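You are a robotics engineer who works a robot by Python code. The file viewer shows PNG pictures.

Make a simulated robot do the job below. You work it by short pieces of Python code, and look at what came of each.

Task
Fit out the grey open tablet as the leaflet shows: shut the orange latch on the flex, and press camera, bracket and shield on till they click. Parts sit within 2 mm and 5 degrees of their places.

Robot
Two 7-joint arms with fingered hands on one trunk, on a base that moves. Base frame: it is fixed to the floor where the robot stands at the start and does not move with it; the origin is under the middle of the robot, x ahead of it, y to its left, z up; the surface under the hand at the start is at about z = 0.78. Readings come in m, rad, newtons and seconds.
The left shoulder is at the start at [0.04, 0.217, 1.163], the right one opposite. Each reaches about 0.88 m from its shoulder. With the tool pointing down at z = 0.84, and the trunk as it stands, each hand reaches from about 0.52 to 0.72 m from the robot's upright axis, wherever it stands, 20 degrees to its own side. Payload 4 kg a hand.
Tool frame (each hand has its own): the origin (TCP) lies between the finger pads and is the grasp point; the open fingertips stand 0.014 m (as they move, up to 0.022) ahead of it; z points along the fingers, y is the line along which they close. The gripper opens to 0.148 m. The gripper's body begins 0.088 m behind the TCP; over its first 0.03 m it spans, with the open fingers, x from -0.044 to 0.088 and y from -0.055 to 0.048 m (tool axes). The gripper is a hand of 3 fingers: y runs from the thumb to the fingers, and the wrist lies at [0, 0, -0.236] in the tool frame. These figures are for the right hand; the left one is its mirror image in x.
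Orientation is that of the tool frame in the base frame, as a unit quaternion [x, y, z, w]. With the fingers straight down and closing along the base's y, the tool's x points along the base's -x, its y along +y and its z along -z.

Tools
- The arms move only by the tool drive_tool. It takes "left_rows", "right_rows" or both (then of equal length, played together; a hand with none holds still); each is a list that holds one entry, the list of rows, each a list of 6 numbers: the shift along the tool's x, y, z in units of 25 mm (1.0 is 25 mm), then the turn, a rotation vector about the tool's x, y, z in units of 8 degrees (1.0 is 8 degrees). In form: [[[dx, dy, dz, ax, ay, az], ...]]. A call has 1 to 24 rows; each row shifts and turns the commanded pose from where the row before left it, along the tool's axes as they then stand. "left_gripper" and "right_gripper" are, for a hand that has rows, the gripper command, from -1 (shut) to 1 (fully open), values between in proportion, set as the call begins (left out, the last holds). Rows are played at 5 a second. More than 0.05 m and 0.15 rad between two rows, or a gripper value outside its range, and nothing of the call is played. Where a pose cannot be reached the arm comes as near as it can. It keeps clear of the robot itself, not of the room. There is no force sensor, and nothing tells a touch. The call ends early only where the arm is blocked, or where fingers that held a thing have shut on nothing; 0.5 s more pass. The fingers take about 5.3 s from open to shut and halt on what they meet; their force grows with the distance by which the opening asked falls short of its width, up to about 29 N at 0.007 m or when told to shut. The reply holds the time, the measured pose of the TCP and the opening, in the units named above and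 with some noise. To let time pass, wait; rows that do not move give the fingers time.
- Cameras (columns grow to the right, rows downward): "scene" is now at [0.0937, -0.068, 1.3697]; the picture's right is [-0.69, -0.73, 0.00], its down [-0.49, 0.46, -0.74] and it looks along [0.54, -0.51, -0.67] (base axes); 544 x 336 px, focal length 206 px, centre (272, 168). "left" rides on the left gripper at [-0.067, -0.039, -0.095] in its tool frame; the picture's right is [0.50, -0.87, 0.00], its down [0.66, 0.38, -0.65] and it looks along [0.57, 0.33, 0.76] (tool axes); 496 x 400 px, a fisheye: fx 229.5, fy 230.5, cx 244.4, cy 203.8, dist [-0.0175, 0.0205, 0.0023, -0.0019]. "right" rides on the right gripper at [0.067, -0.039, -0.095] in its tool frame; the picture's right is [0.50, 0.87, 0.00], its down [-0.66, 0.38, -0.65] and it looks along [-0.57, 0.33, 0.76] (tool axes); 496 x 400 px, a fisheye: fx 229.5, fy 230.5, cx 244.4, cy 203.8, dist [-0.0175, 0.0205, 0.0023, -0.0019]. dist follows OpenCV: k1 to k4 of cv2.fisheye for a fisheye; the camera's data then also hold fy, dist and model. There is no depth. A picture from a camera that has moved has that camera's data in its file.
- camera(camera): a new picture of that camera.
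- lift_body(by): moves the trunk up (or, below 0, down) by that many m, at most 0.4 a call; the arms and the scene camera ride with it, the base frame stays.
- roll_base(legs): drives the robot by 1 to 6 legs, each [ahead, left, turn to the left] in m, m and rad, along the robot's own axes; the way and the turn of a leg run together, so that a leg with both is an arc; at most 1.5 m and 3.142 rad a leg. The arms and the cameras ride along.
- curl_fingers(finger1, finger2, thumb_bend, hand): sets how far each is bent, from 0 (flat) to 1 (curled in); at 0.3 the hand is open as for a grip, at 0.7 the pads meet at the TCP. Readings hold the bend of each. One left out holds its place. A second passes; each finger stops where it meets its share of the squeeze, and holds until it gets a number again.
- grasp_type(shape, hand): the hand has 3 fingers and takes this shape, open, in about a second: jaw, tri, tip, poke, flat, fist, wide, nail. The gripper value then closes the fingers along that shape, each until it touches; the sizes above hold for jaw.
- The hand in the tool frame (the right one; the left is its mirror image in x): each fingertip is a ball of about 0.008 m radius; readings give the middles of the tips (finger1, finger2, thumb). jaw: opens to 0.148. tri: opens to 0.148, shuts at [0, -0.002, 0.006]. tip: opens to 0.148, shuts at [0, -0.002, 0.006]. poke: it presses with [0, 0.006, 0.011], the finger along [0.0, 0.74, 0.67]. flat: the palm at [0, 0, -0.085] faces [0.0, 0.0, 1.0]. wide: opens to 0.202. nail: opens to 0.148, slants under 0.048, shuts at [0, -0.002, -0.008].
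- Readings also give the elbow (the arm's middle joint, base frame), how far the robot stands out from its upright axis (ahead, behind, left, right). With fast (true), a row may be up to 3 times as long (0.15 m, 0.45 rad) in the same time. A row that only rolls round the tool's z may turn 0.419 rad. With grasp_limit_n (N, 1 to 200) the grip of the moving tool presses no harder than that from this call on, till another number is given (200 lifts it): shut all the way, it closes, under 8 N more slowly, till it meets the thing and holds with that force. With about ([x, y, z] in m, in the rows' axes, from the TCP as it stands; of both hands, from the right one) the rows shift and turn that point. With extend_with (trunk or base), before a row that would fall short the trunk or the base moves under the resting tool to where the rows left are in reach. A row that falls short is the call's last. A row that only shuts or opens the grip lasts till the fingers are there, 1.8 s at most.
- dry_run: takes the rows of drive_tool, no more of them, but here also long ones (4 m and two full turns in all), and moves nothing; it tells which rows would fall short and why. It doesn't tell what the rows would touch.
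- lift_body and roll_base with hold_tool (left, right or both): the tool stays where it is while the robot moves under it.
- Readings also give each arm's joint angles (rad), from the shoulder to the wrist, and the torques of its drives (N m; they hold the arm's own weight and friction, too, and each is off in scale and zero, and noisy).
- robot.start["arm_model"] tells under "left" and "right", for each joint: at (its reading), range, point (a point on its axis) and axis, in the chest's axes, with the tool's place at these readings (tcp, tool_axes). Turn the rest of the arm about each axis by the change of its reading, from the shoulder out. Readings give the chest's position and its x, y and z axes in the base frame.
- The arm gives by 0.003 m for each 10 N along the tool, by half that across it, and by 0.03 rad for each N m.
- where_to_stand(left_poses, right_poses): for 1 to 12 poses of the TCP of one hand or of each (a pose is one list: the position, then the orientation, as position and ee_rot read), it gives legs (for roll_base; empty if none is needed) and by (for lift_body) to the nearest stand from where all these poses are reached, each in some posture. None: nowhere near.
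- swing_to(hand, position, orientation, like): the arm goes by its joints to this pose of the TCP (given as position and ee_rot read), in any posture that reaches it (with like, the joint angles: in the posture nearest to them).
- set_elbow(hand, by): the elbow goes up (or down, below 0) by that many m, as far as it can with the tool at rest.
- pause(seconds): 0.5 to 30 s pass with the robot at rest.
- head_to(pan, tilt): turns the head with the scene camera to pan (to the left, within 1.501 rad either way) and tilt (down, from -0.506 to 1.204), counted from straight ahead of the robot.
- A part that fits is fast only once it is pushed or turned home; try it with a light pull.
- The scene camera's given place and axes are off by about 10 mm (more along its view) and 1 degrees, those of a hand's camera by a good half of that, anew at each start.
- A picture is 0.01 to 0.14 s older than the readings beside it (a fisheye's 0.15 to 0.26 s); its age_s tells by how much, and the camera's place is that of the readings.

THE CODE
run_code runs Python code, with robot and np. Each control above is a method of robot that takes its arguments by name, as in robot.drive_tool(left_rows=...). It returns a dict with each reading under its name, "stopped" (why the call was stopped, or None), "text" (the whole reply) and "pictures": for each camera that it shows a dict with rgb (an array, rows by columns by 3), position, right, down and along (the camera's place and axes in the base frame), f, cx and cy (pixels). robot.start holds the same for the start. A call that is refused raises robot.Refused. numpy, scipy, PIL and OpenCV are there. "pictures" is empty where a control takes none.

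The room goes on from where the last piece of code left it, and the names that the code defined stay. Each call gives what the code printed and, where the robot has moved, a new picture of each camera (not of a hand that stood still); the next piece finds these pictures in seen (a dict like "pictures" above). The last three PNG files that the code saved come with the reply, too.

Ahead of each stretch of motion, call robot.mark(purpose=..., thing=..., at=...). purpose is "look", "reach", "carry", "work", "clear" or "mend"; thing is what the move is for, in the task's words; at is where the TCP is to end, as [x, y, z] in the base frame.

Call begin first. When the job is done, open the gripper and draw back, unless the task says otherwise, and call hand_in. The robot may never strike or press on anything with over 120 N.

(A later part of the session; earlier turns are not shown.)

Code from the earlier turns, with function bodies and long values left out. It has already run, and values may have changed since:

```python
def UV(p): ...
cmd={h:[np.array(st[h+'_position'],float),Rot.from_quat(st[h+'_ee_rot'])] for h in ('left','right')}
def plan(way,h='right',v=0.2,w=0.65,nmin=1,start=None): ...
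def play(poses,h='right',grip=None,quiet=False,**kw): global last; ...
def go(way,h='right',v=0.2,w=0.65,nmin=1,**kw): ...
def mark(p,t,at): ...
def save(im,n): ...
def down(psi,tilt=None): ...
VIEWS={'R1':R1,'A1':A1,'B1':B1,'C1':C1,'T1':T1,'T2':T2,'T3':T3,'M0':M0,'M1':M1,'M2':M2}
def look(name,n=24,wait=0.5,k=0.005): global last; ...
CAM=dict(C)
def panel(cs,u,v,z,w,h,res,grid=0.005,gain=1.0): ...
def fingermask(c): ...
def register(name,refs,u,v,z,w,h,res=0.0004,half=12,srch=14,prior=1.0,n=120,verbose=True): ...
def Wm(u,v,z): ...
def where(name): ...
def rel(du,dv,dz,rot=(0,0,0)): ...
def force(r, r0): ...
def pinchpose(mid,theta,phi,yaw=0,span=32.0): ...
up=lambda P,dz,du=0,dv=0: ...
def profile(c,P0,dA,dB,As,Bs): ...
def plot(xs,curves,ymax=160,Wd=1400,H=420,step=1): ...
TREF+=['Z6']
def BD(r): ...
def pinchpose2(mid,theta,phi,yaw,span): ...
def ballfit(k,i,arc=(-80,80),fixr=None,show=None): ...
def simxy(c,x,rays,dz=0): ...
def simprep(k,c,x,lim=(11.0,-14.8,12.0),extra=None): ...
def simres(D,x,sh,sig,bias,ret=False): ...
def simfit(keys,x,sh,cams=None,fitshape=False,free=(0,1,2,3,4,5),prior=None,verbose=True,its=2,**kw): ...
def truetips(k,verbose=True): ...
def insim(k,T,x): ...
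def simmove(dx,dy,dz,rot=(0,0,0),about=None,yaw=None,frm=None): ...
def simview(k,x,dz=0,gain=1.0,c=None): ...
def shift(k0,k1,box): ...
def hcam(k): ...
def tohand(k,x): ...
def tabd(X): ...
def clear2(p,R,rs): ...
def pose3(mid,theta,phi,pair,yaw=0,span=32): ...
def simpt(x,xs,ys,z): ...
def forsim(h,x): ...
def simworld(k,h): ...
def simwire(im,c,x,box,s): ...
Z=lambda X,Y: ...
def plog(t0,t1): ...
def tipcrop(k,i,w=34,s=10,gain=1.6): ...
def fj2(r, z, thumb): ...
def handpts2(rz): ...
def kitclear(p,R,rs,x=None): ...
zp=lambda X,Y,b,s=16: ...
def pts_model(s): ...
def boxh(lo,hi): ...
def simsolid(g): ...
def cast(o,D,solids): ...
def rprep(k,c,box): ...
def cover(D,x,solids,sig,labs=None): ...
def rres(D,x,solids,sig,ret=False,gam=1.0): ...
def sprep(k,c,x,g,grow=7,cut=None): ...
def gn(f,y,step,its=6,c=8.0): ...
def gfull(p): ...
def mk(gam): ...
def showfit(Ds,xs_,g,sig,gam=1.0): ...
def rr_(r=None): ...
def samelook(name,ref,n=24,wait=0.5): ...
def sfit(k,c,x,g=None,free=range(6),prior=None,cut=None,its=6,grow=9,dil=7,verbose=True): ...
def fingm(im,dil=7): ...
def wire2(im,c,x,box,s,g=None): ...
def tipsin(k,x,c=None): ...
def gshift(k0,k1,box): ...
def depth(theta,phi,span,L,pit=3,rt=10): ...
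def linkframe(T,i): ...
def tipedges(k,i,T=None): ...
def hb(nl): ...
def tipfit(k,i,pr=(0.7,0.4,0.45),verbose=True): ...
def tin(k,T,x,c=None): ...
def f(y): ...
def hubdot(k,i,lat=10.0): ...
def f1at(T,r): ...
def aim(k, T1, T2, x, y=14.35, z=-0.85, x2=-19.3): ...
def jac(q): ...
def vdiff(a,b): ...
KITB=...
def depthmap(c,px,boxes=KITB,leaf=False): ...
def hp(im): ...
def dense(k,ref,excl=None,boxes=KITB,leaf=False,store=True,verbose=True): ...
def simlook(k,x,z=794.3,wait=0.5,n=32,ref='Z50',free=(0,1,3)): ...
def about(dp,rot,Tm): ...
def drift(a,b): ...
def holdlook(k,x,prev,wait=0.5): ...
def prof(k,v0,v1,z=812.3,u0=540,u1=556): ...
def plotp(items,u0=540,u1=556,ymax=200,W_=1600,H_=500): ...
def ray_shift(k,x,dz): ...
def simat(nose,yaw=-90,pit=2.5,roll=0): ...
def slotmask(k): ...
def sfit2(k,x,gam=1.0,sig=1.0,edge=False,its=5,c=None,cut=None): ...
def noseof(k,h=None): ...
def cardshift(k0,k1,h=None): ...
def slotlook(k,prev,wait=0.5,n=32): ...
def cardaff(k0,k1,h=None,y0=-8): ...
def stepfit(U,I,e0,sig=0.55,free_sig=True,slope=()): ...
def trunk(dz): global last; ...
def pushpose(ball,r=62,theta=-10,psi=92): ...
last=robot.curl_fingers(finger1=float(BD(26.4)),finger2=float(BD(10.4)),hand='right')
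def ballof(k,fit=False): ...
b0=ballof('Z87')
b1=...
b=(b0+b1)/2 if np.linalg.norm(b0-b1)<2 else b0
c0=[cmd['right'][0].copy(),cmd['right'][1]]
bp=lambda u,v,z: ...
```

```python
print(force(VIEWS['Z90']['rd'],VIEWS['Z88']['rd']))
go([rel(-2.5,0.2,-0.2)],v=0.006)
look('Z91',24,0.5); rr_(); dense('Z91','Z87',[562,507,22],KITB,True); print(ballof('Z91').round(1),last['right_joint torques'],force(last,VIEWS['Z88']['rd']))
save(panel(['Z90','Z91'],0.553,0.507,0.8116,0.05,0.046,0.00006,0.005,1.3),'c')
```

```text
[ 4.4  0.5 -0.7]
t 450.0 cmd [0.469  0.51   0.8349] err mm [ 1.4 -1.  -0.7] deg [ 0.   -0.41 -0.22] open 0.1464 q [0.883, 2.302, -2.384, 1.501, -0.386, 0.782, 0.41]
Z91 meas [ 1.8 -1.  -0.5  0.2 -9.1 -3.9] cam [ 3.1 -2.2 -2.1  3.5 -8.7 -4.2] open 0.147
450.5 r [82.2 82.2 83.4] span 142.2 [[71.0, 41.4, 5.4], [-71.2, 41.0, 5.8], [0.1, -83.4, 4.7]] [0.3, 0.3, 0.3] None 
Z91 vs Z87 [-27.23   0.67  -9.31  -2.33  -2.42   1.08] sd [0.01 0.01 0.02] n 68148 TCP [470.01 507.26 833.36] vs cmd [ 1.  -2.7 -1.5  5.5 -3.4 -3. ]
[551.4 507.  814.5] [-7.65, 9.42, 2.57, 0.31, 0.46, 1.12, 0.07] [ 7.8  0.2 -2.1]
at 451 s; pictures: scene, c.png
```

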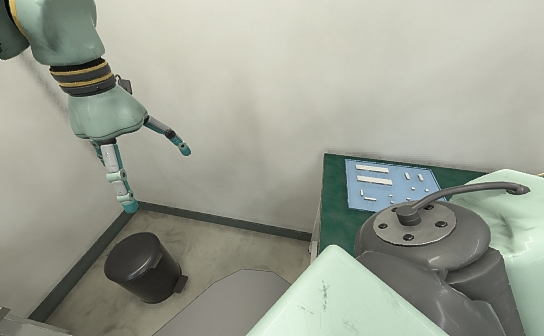

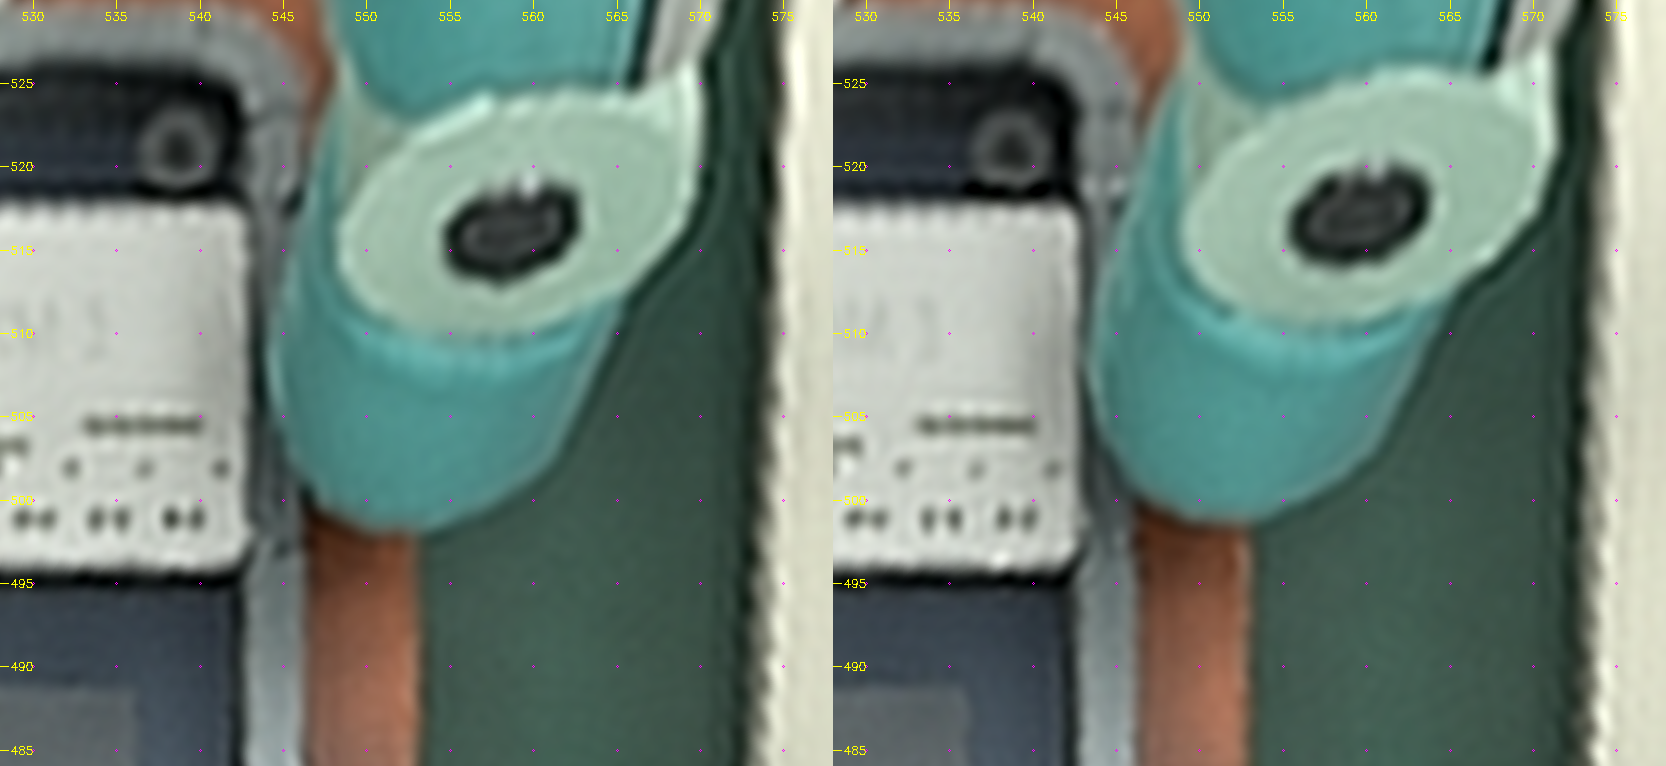

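```python
way=[rel(10,0,1.5),rel(9,0,14),(Wm(440,456,872),down(90))]
ps=plan(way,v=0.06,w=0.3); w_=[clear2(p,R,[82,82,82])[0] for p,R in ps]; print(len(ps),min(w_)); assert min(w_)>10
mark('clear','SIM tray',Wm(410,430,960))
play(ps)
look('F1',48,0.5); VIEWS['F1']['mask']=fingermask(VIEWS['F1'])
register('F1',TREF+['Z74','Z87'],0.42,0.445,0.8095,0.30,0.22,res=0.0003,half=11,srch=12,n=300); where('F1')
save(panel(['F1'],0.42,0.445,0.8105,0.29,0.2,0.00017,0.01,1.15),'a')
save(panel(['Z87','F1'],0.54,0.507,0.812,0.05,0.046,0.00006,0.005,1.3),'c')
```

```text
11 24.8
t 453.2 cmd [0.44  0.456 0.872] err mm [-2.5 -2.2 -1.6] deg [ 0.33  0.15 -0.17] open 0.1473 q [0.623, 2.424, -2.3, 1.927, -0.325, 0.361, 0.569]
F1 meas [-2.7 -2.2 -1.5  3.5  4.4 -2.9] cam [-1.8 -2.1 -0.1  6.2  1.5 -3.1] open 0.1473
F1 n 245 med px 0.12 corr [-0.   0.2 -0.5  0.8  3.6  0.6] vs cmd [-2.2 -1.9 -1.3  5.6  6.6 -2.4]
F1 TCP [437.8 454.1 870.7] psi 89.9 z [-0.007  0.006 -1.   ] tips [[71.0, 41.4, 5.4], [-71.2, 41.0, 5.8], [0.2, -82.4, 6.0]] tq [-8.05, 13.12, 0.68, -2.13, -0.14, -0.02, -0.02]
at 454 s; pictures: scene, right, a.png, c.png
```

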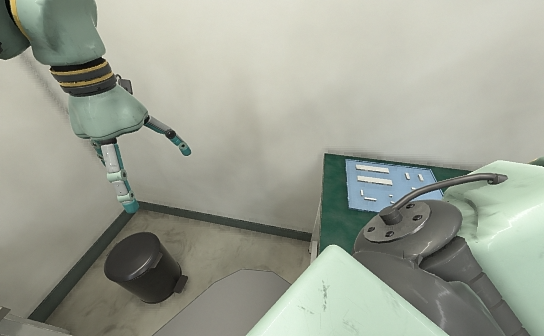

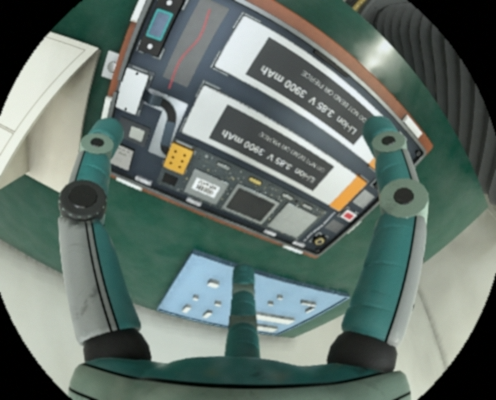

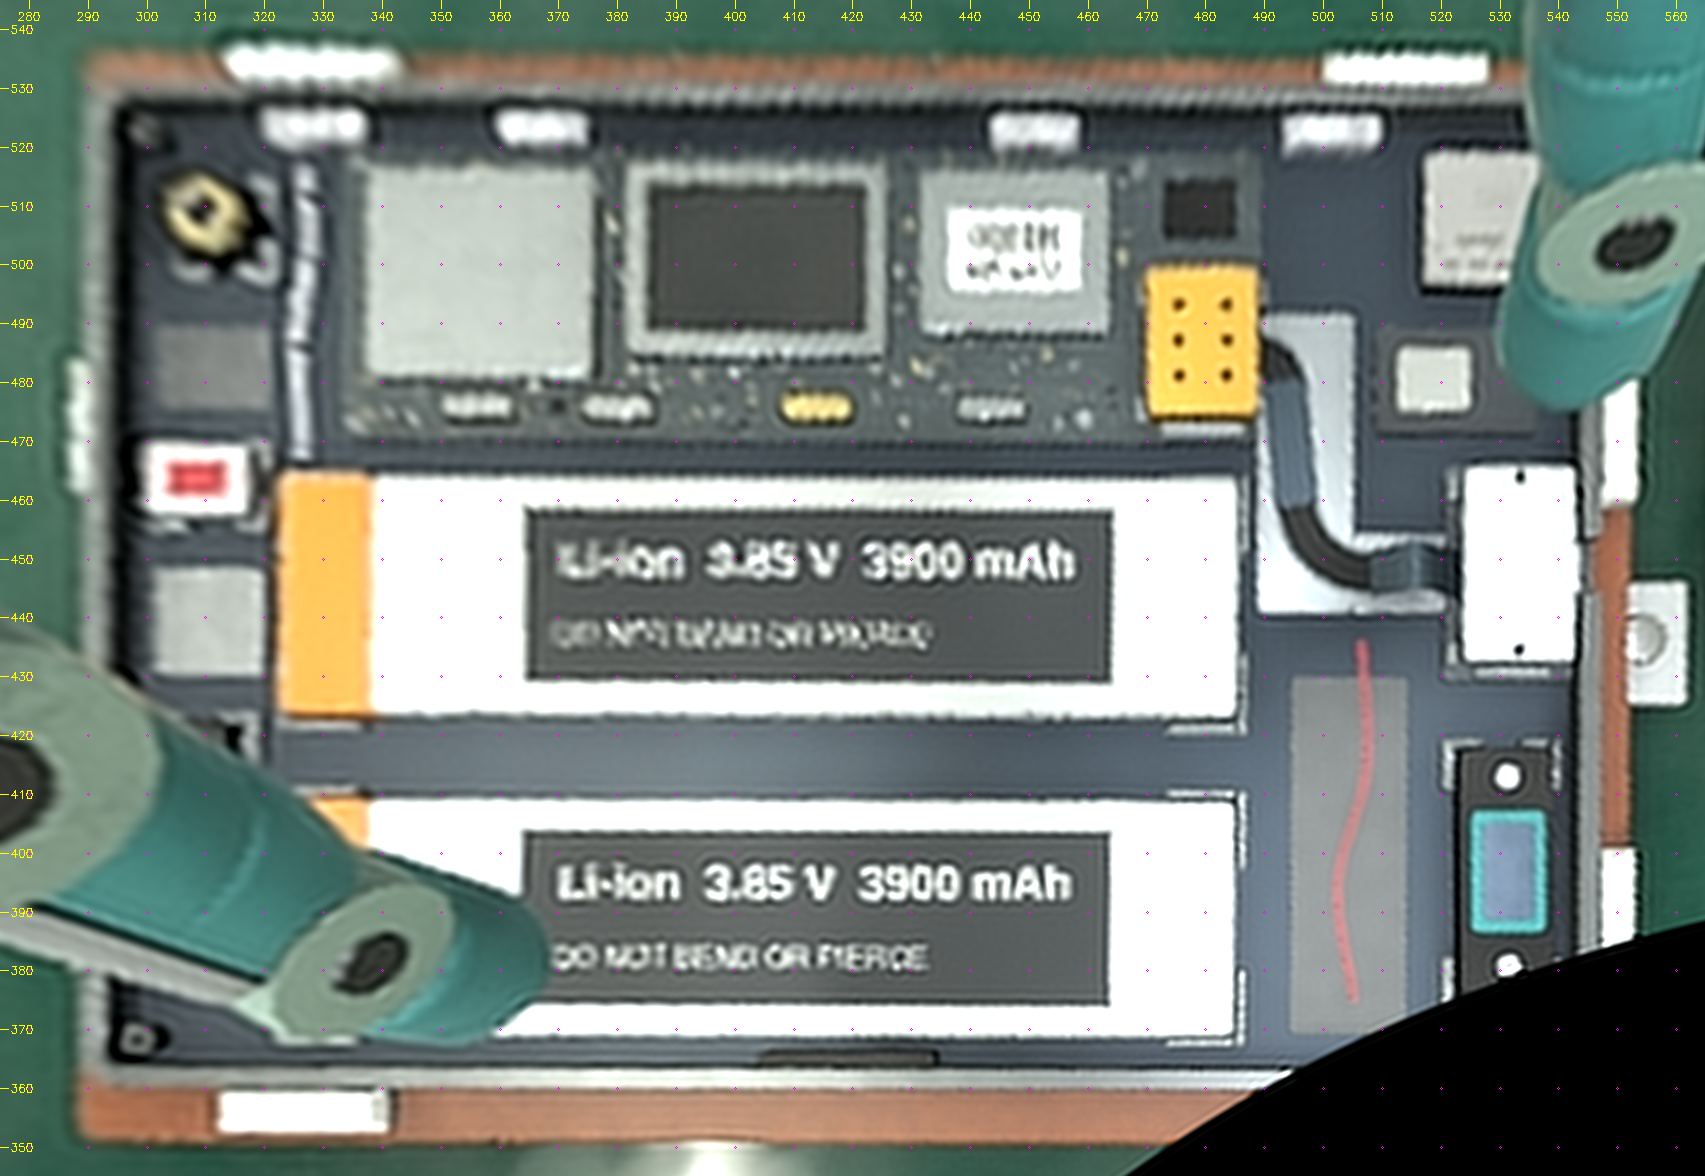

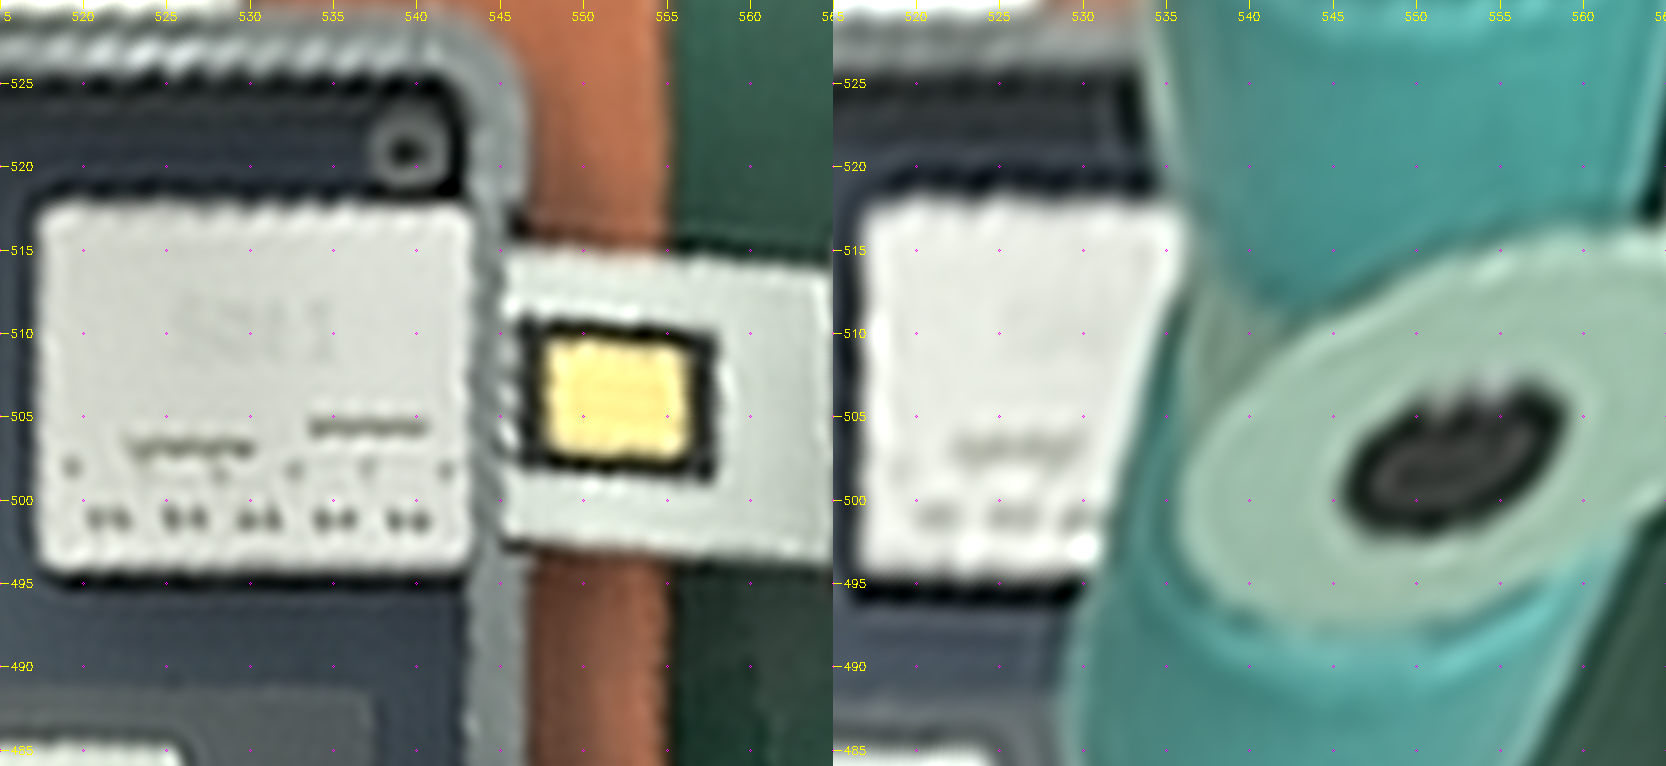

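```python
PF=(Wm(448,424,935),down(90)); print(clear2(*PF,[82,82,82]))
mark('clear','SIM tray',PF[0])
go([PF],v=0.12)
look('F2',64,0.5); VIEWS['F2']['mask']=fingermask(VIEWS['F2'])
register('F2',TREF+['F1','Z87'],0.42,0.445,0.8095,0.30,0.22,res=0.0004,half=11,srch=12,n=300); where('F2')
save(panel(['F2'],0.42,0.445,0.8105,0.29,0.2,0.00017,0.01,1.15),'a')
save(panel(['Z88','Z89','F2'],0.54,0.507,0.812,0.04,0.046,0.00007,0.005,1.3),'c')
```

```text
(np.float64(89.1), 'f2.2', np.float64(108.7), 'f0.2', np.float64(116.2), 'f1.2')
t 455.1 cmd [0.448 0.424 0.935] err mm [-2.2 -1.6 -2.1] deg [ 0.2   0.25 -0.05] open 0.1473 q [0.511, 2.566, -2.302, 1.962, -0.222, 0.503, 0.326]
F2 meas [-2.3 -1.8 -2.4  3.5  4.4 -2.9] cam [-2.1 -1.7 -1.5  6.9  3.5 -2.3] open 0.1473
F2 n 224 med px 0.12 corr [ 0.6 -0.4  0.4  1.9  2.9  0.1] vs cmd [-1.6 -2.1 -1.5  7.1  6.9 -2.5]
F2 TCP [446.4 421.9 933.5] psi 89.9 z [-0.007  0.007 -1.   ] tips [[71.0, 41.4, 5.4], [-71.2, 41.0, 5.8], [0.2, -82.4, 6.0]] tq [-8.38, 11.93, 0.54, -2.62, -0.14, -0.08, -0.02]
at 456 s; pictures: scene, right, a.png, c.png
```

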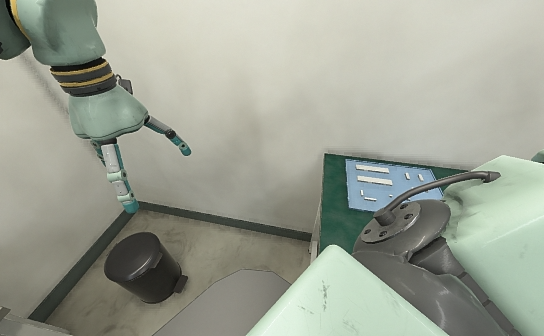

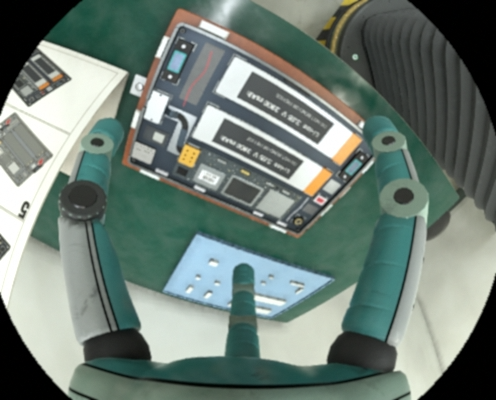

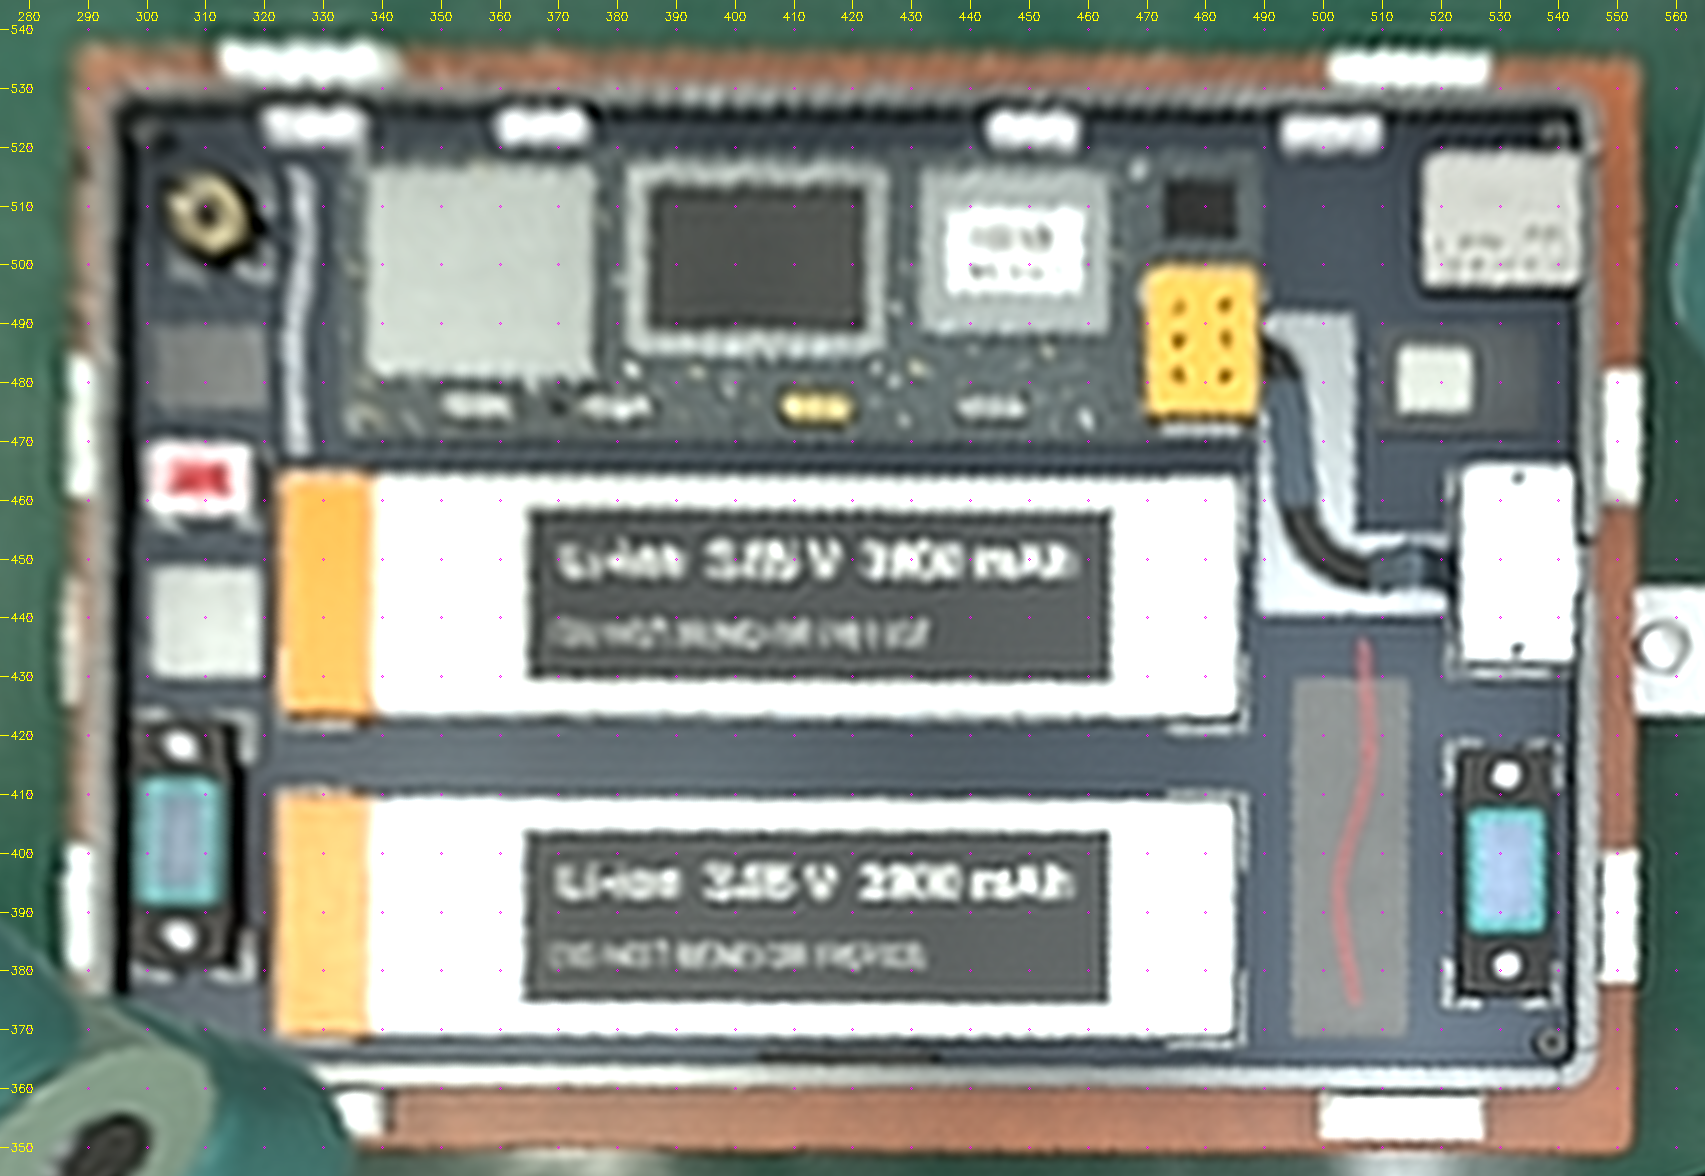

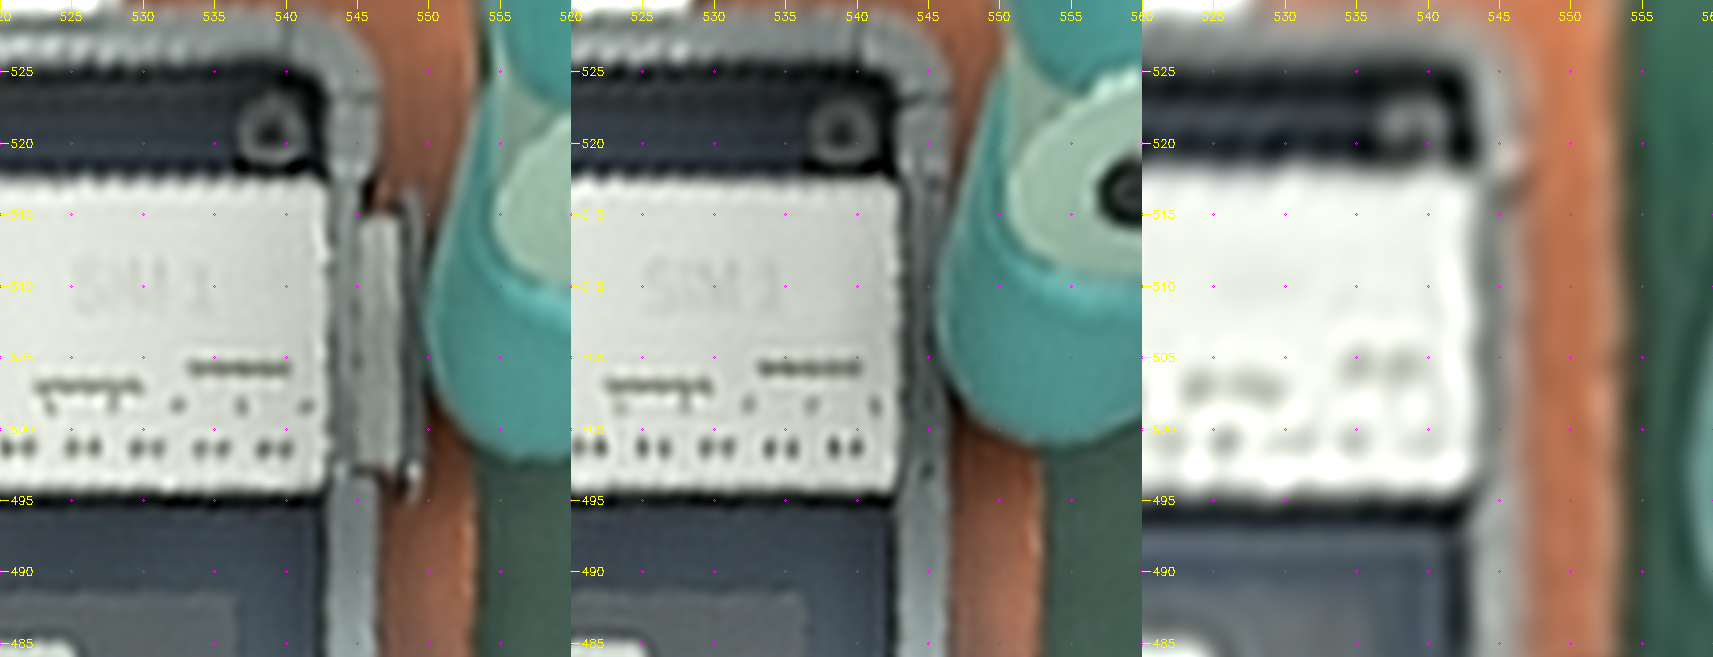

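```python
ks=['V9','W7','W8','Y5','F1','F2']
for k in ks: print(k,(UV(CAM[k]['position'])*1000).round(0))
save(panel(ks,0.311,0.488,0.8125,0.04,0.076,0.00013,0.005,1.5),'d')
print(last['right_opening'],last['left_opening'])
```

```text
V9 [390. 420. 932.]
W7 [383. 471. 909.]
W8 [384. 472. 923.]
Y5 [476. 458. 921.]
F1 [476. 384. 968.]
F2 [ 484.  351. 1030.]
0.1473 0.1477
at 456 s; pictures: d.png
```

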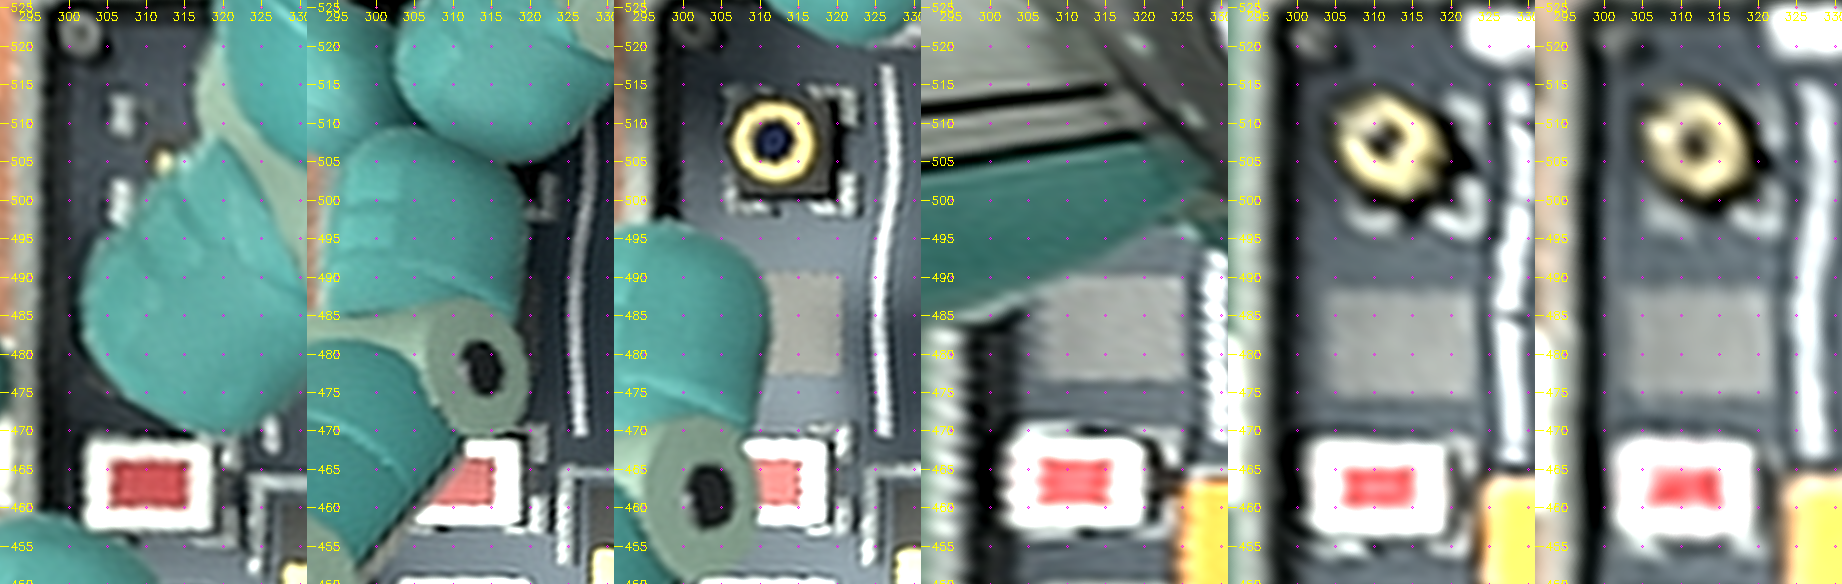

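Request:
hand_in()

```text
Handed in.
```

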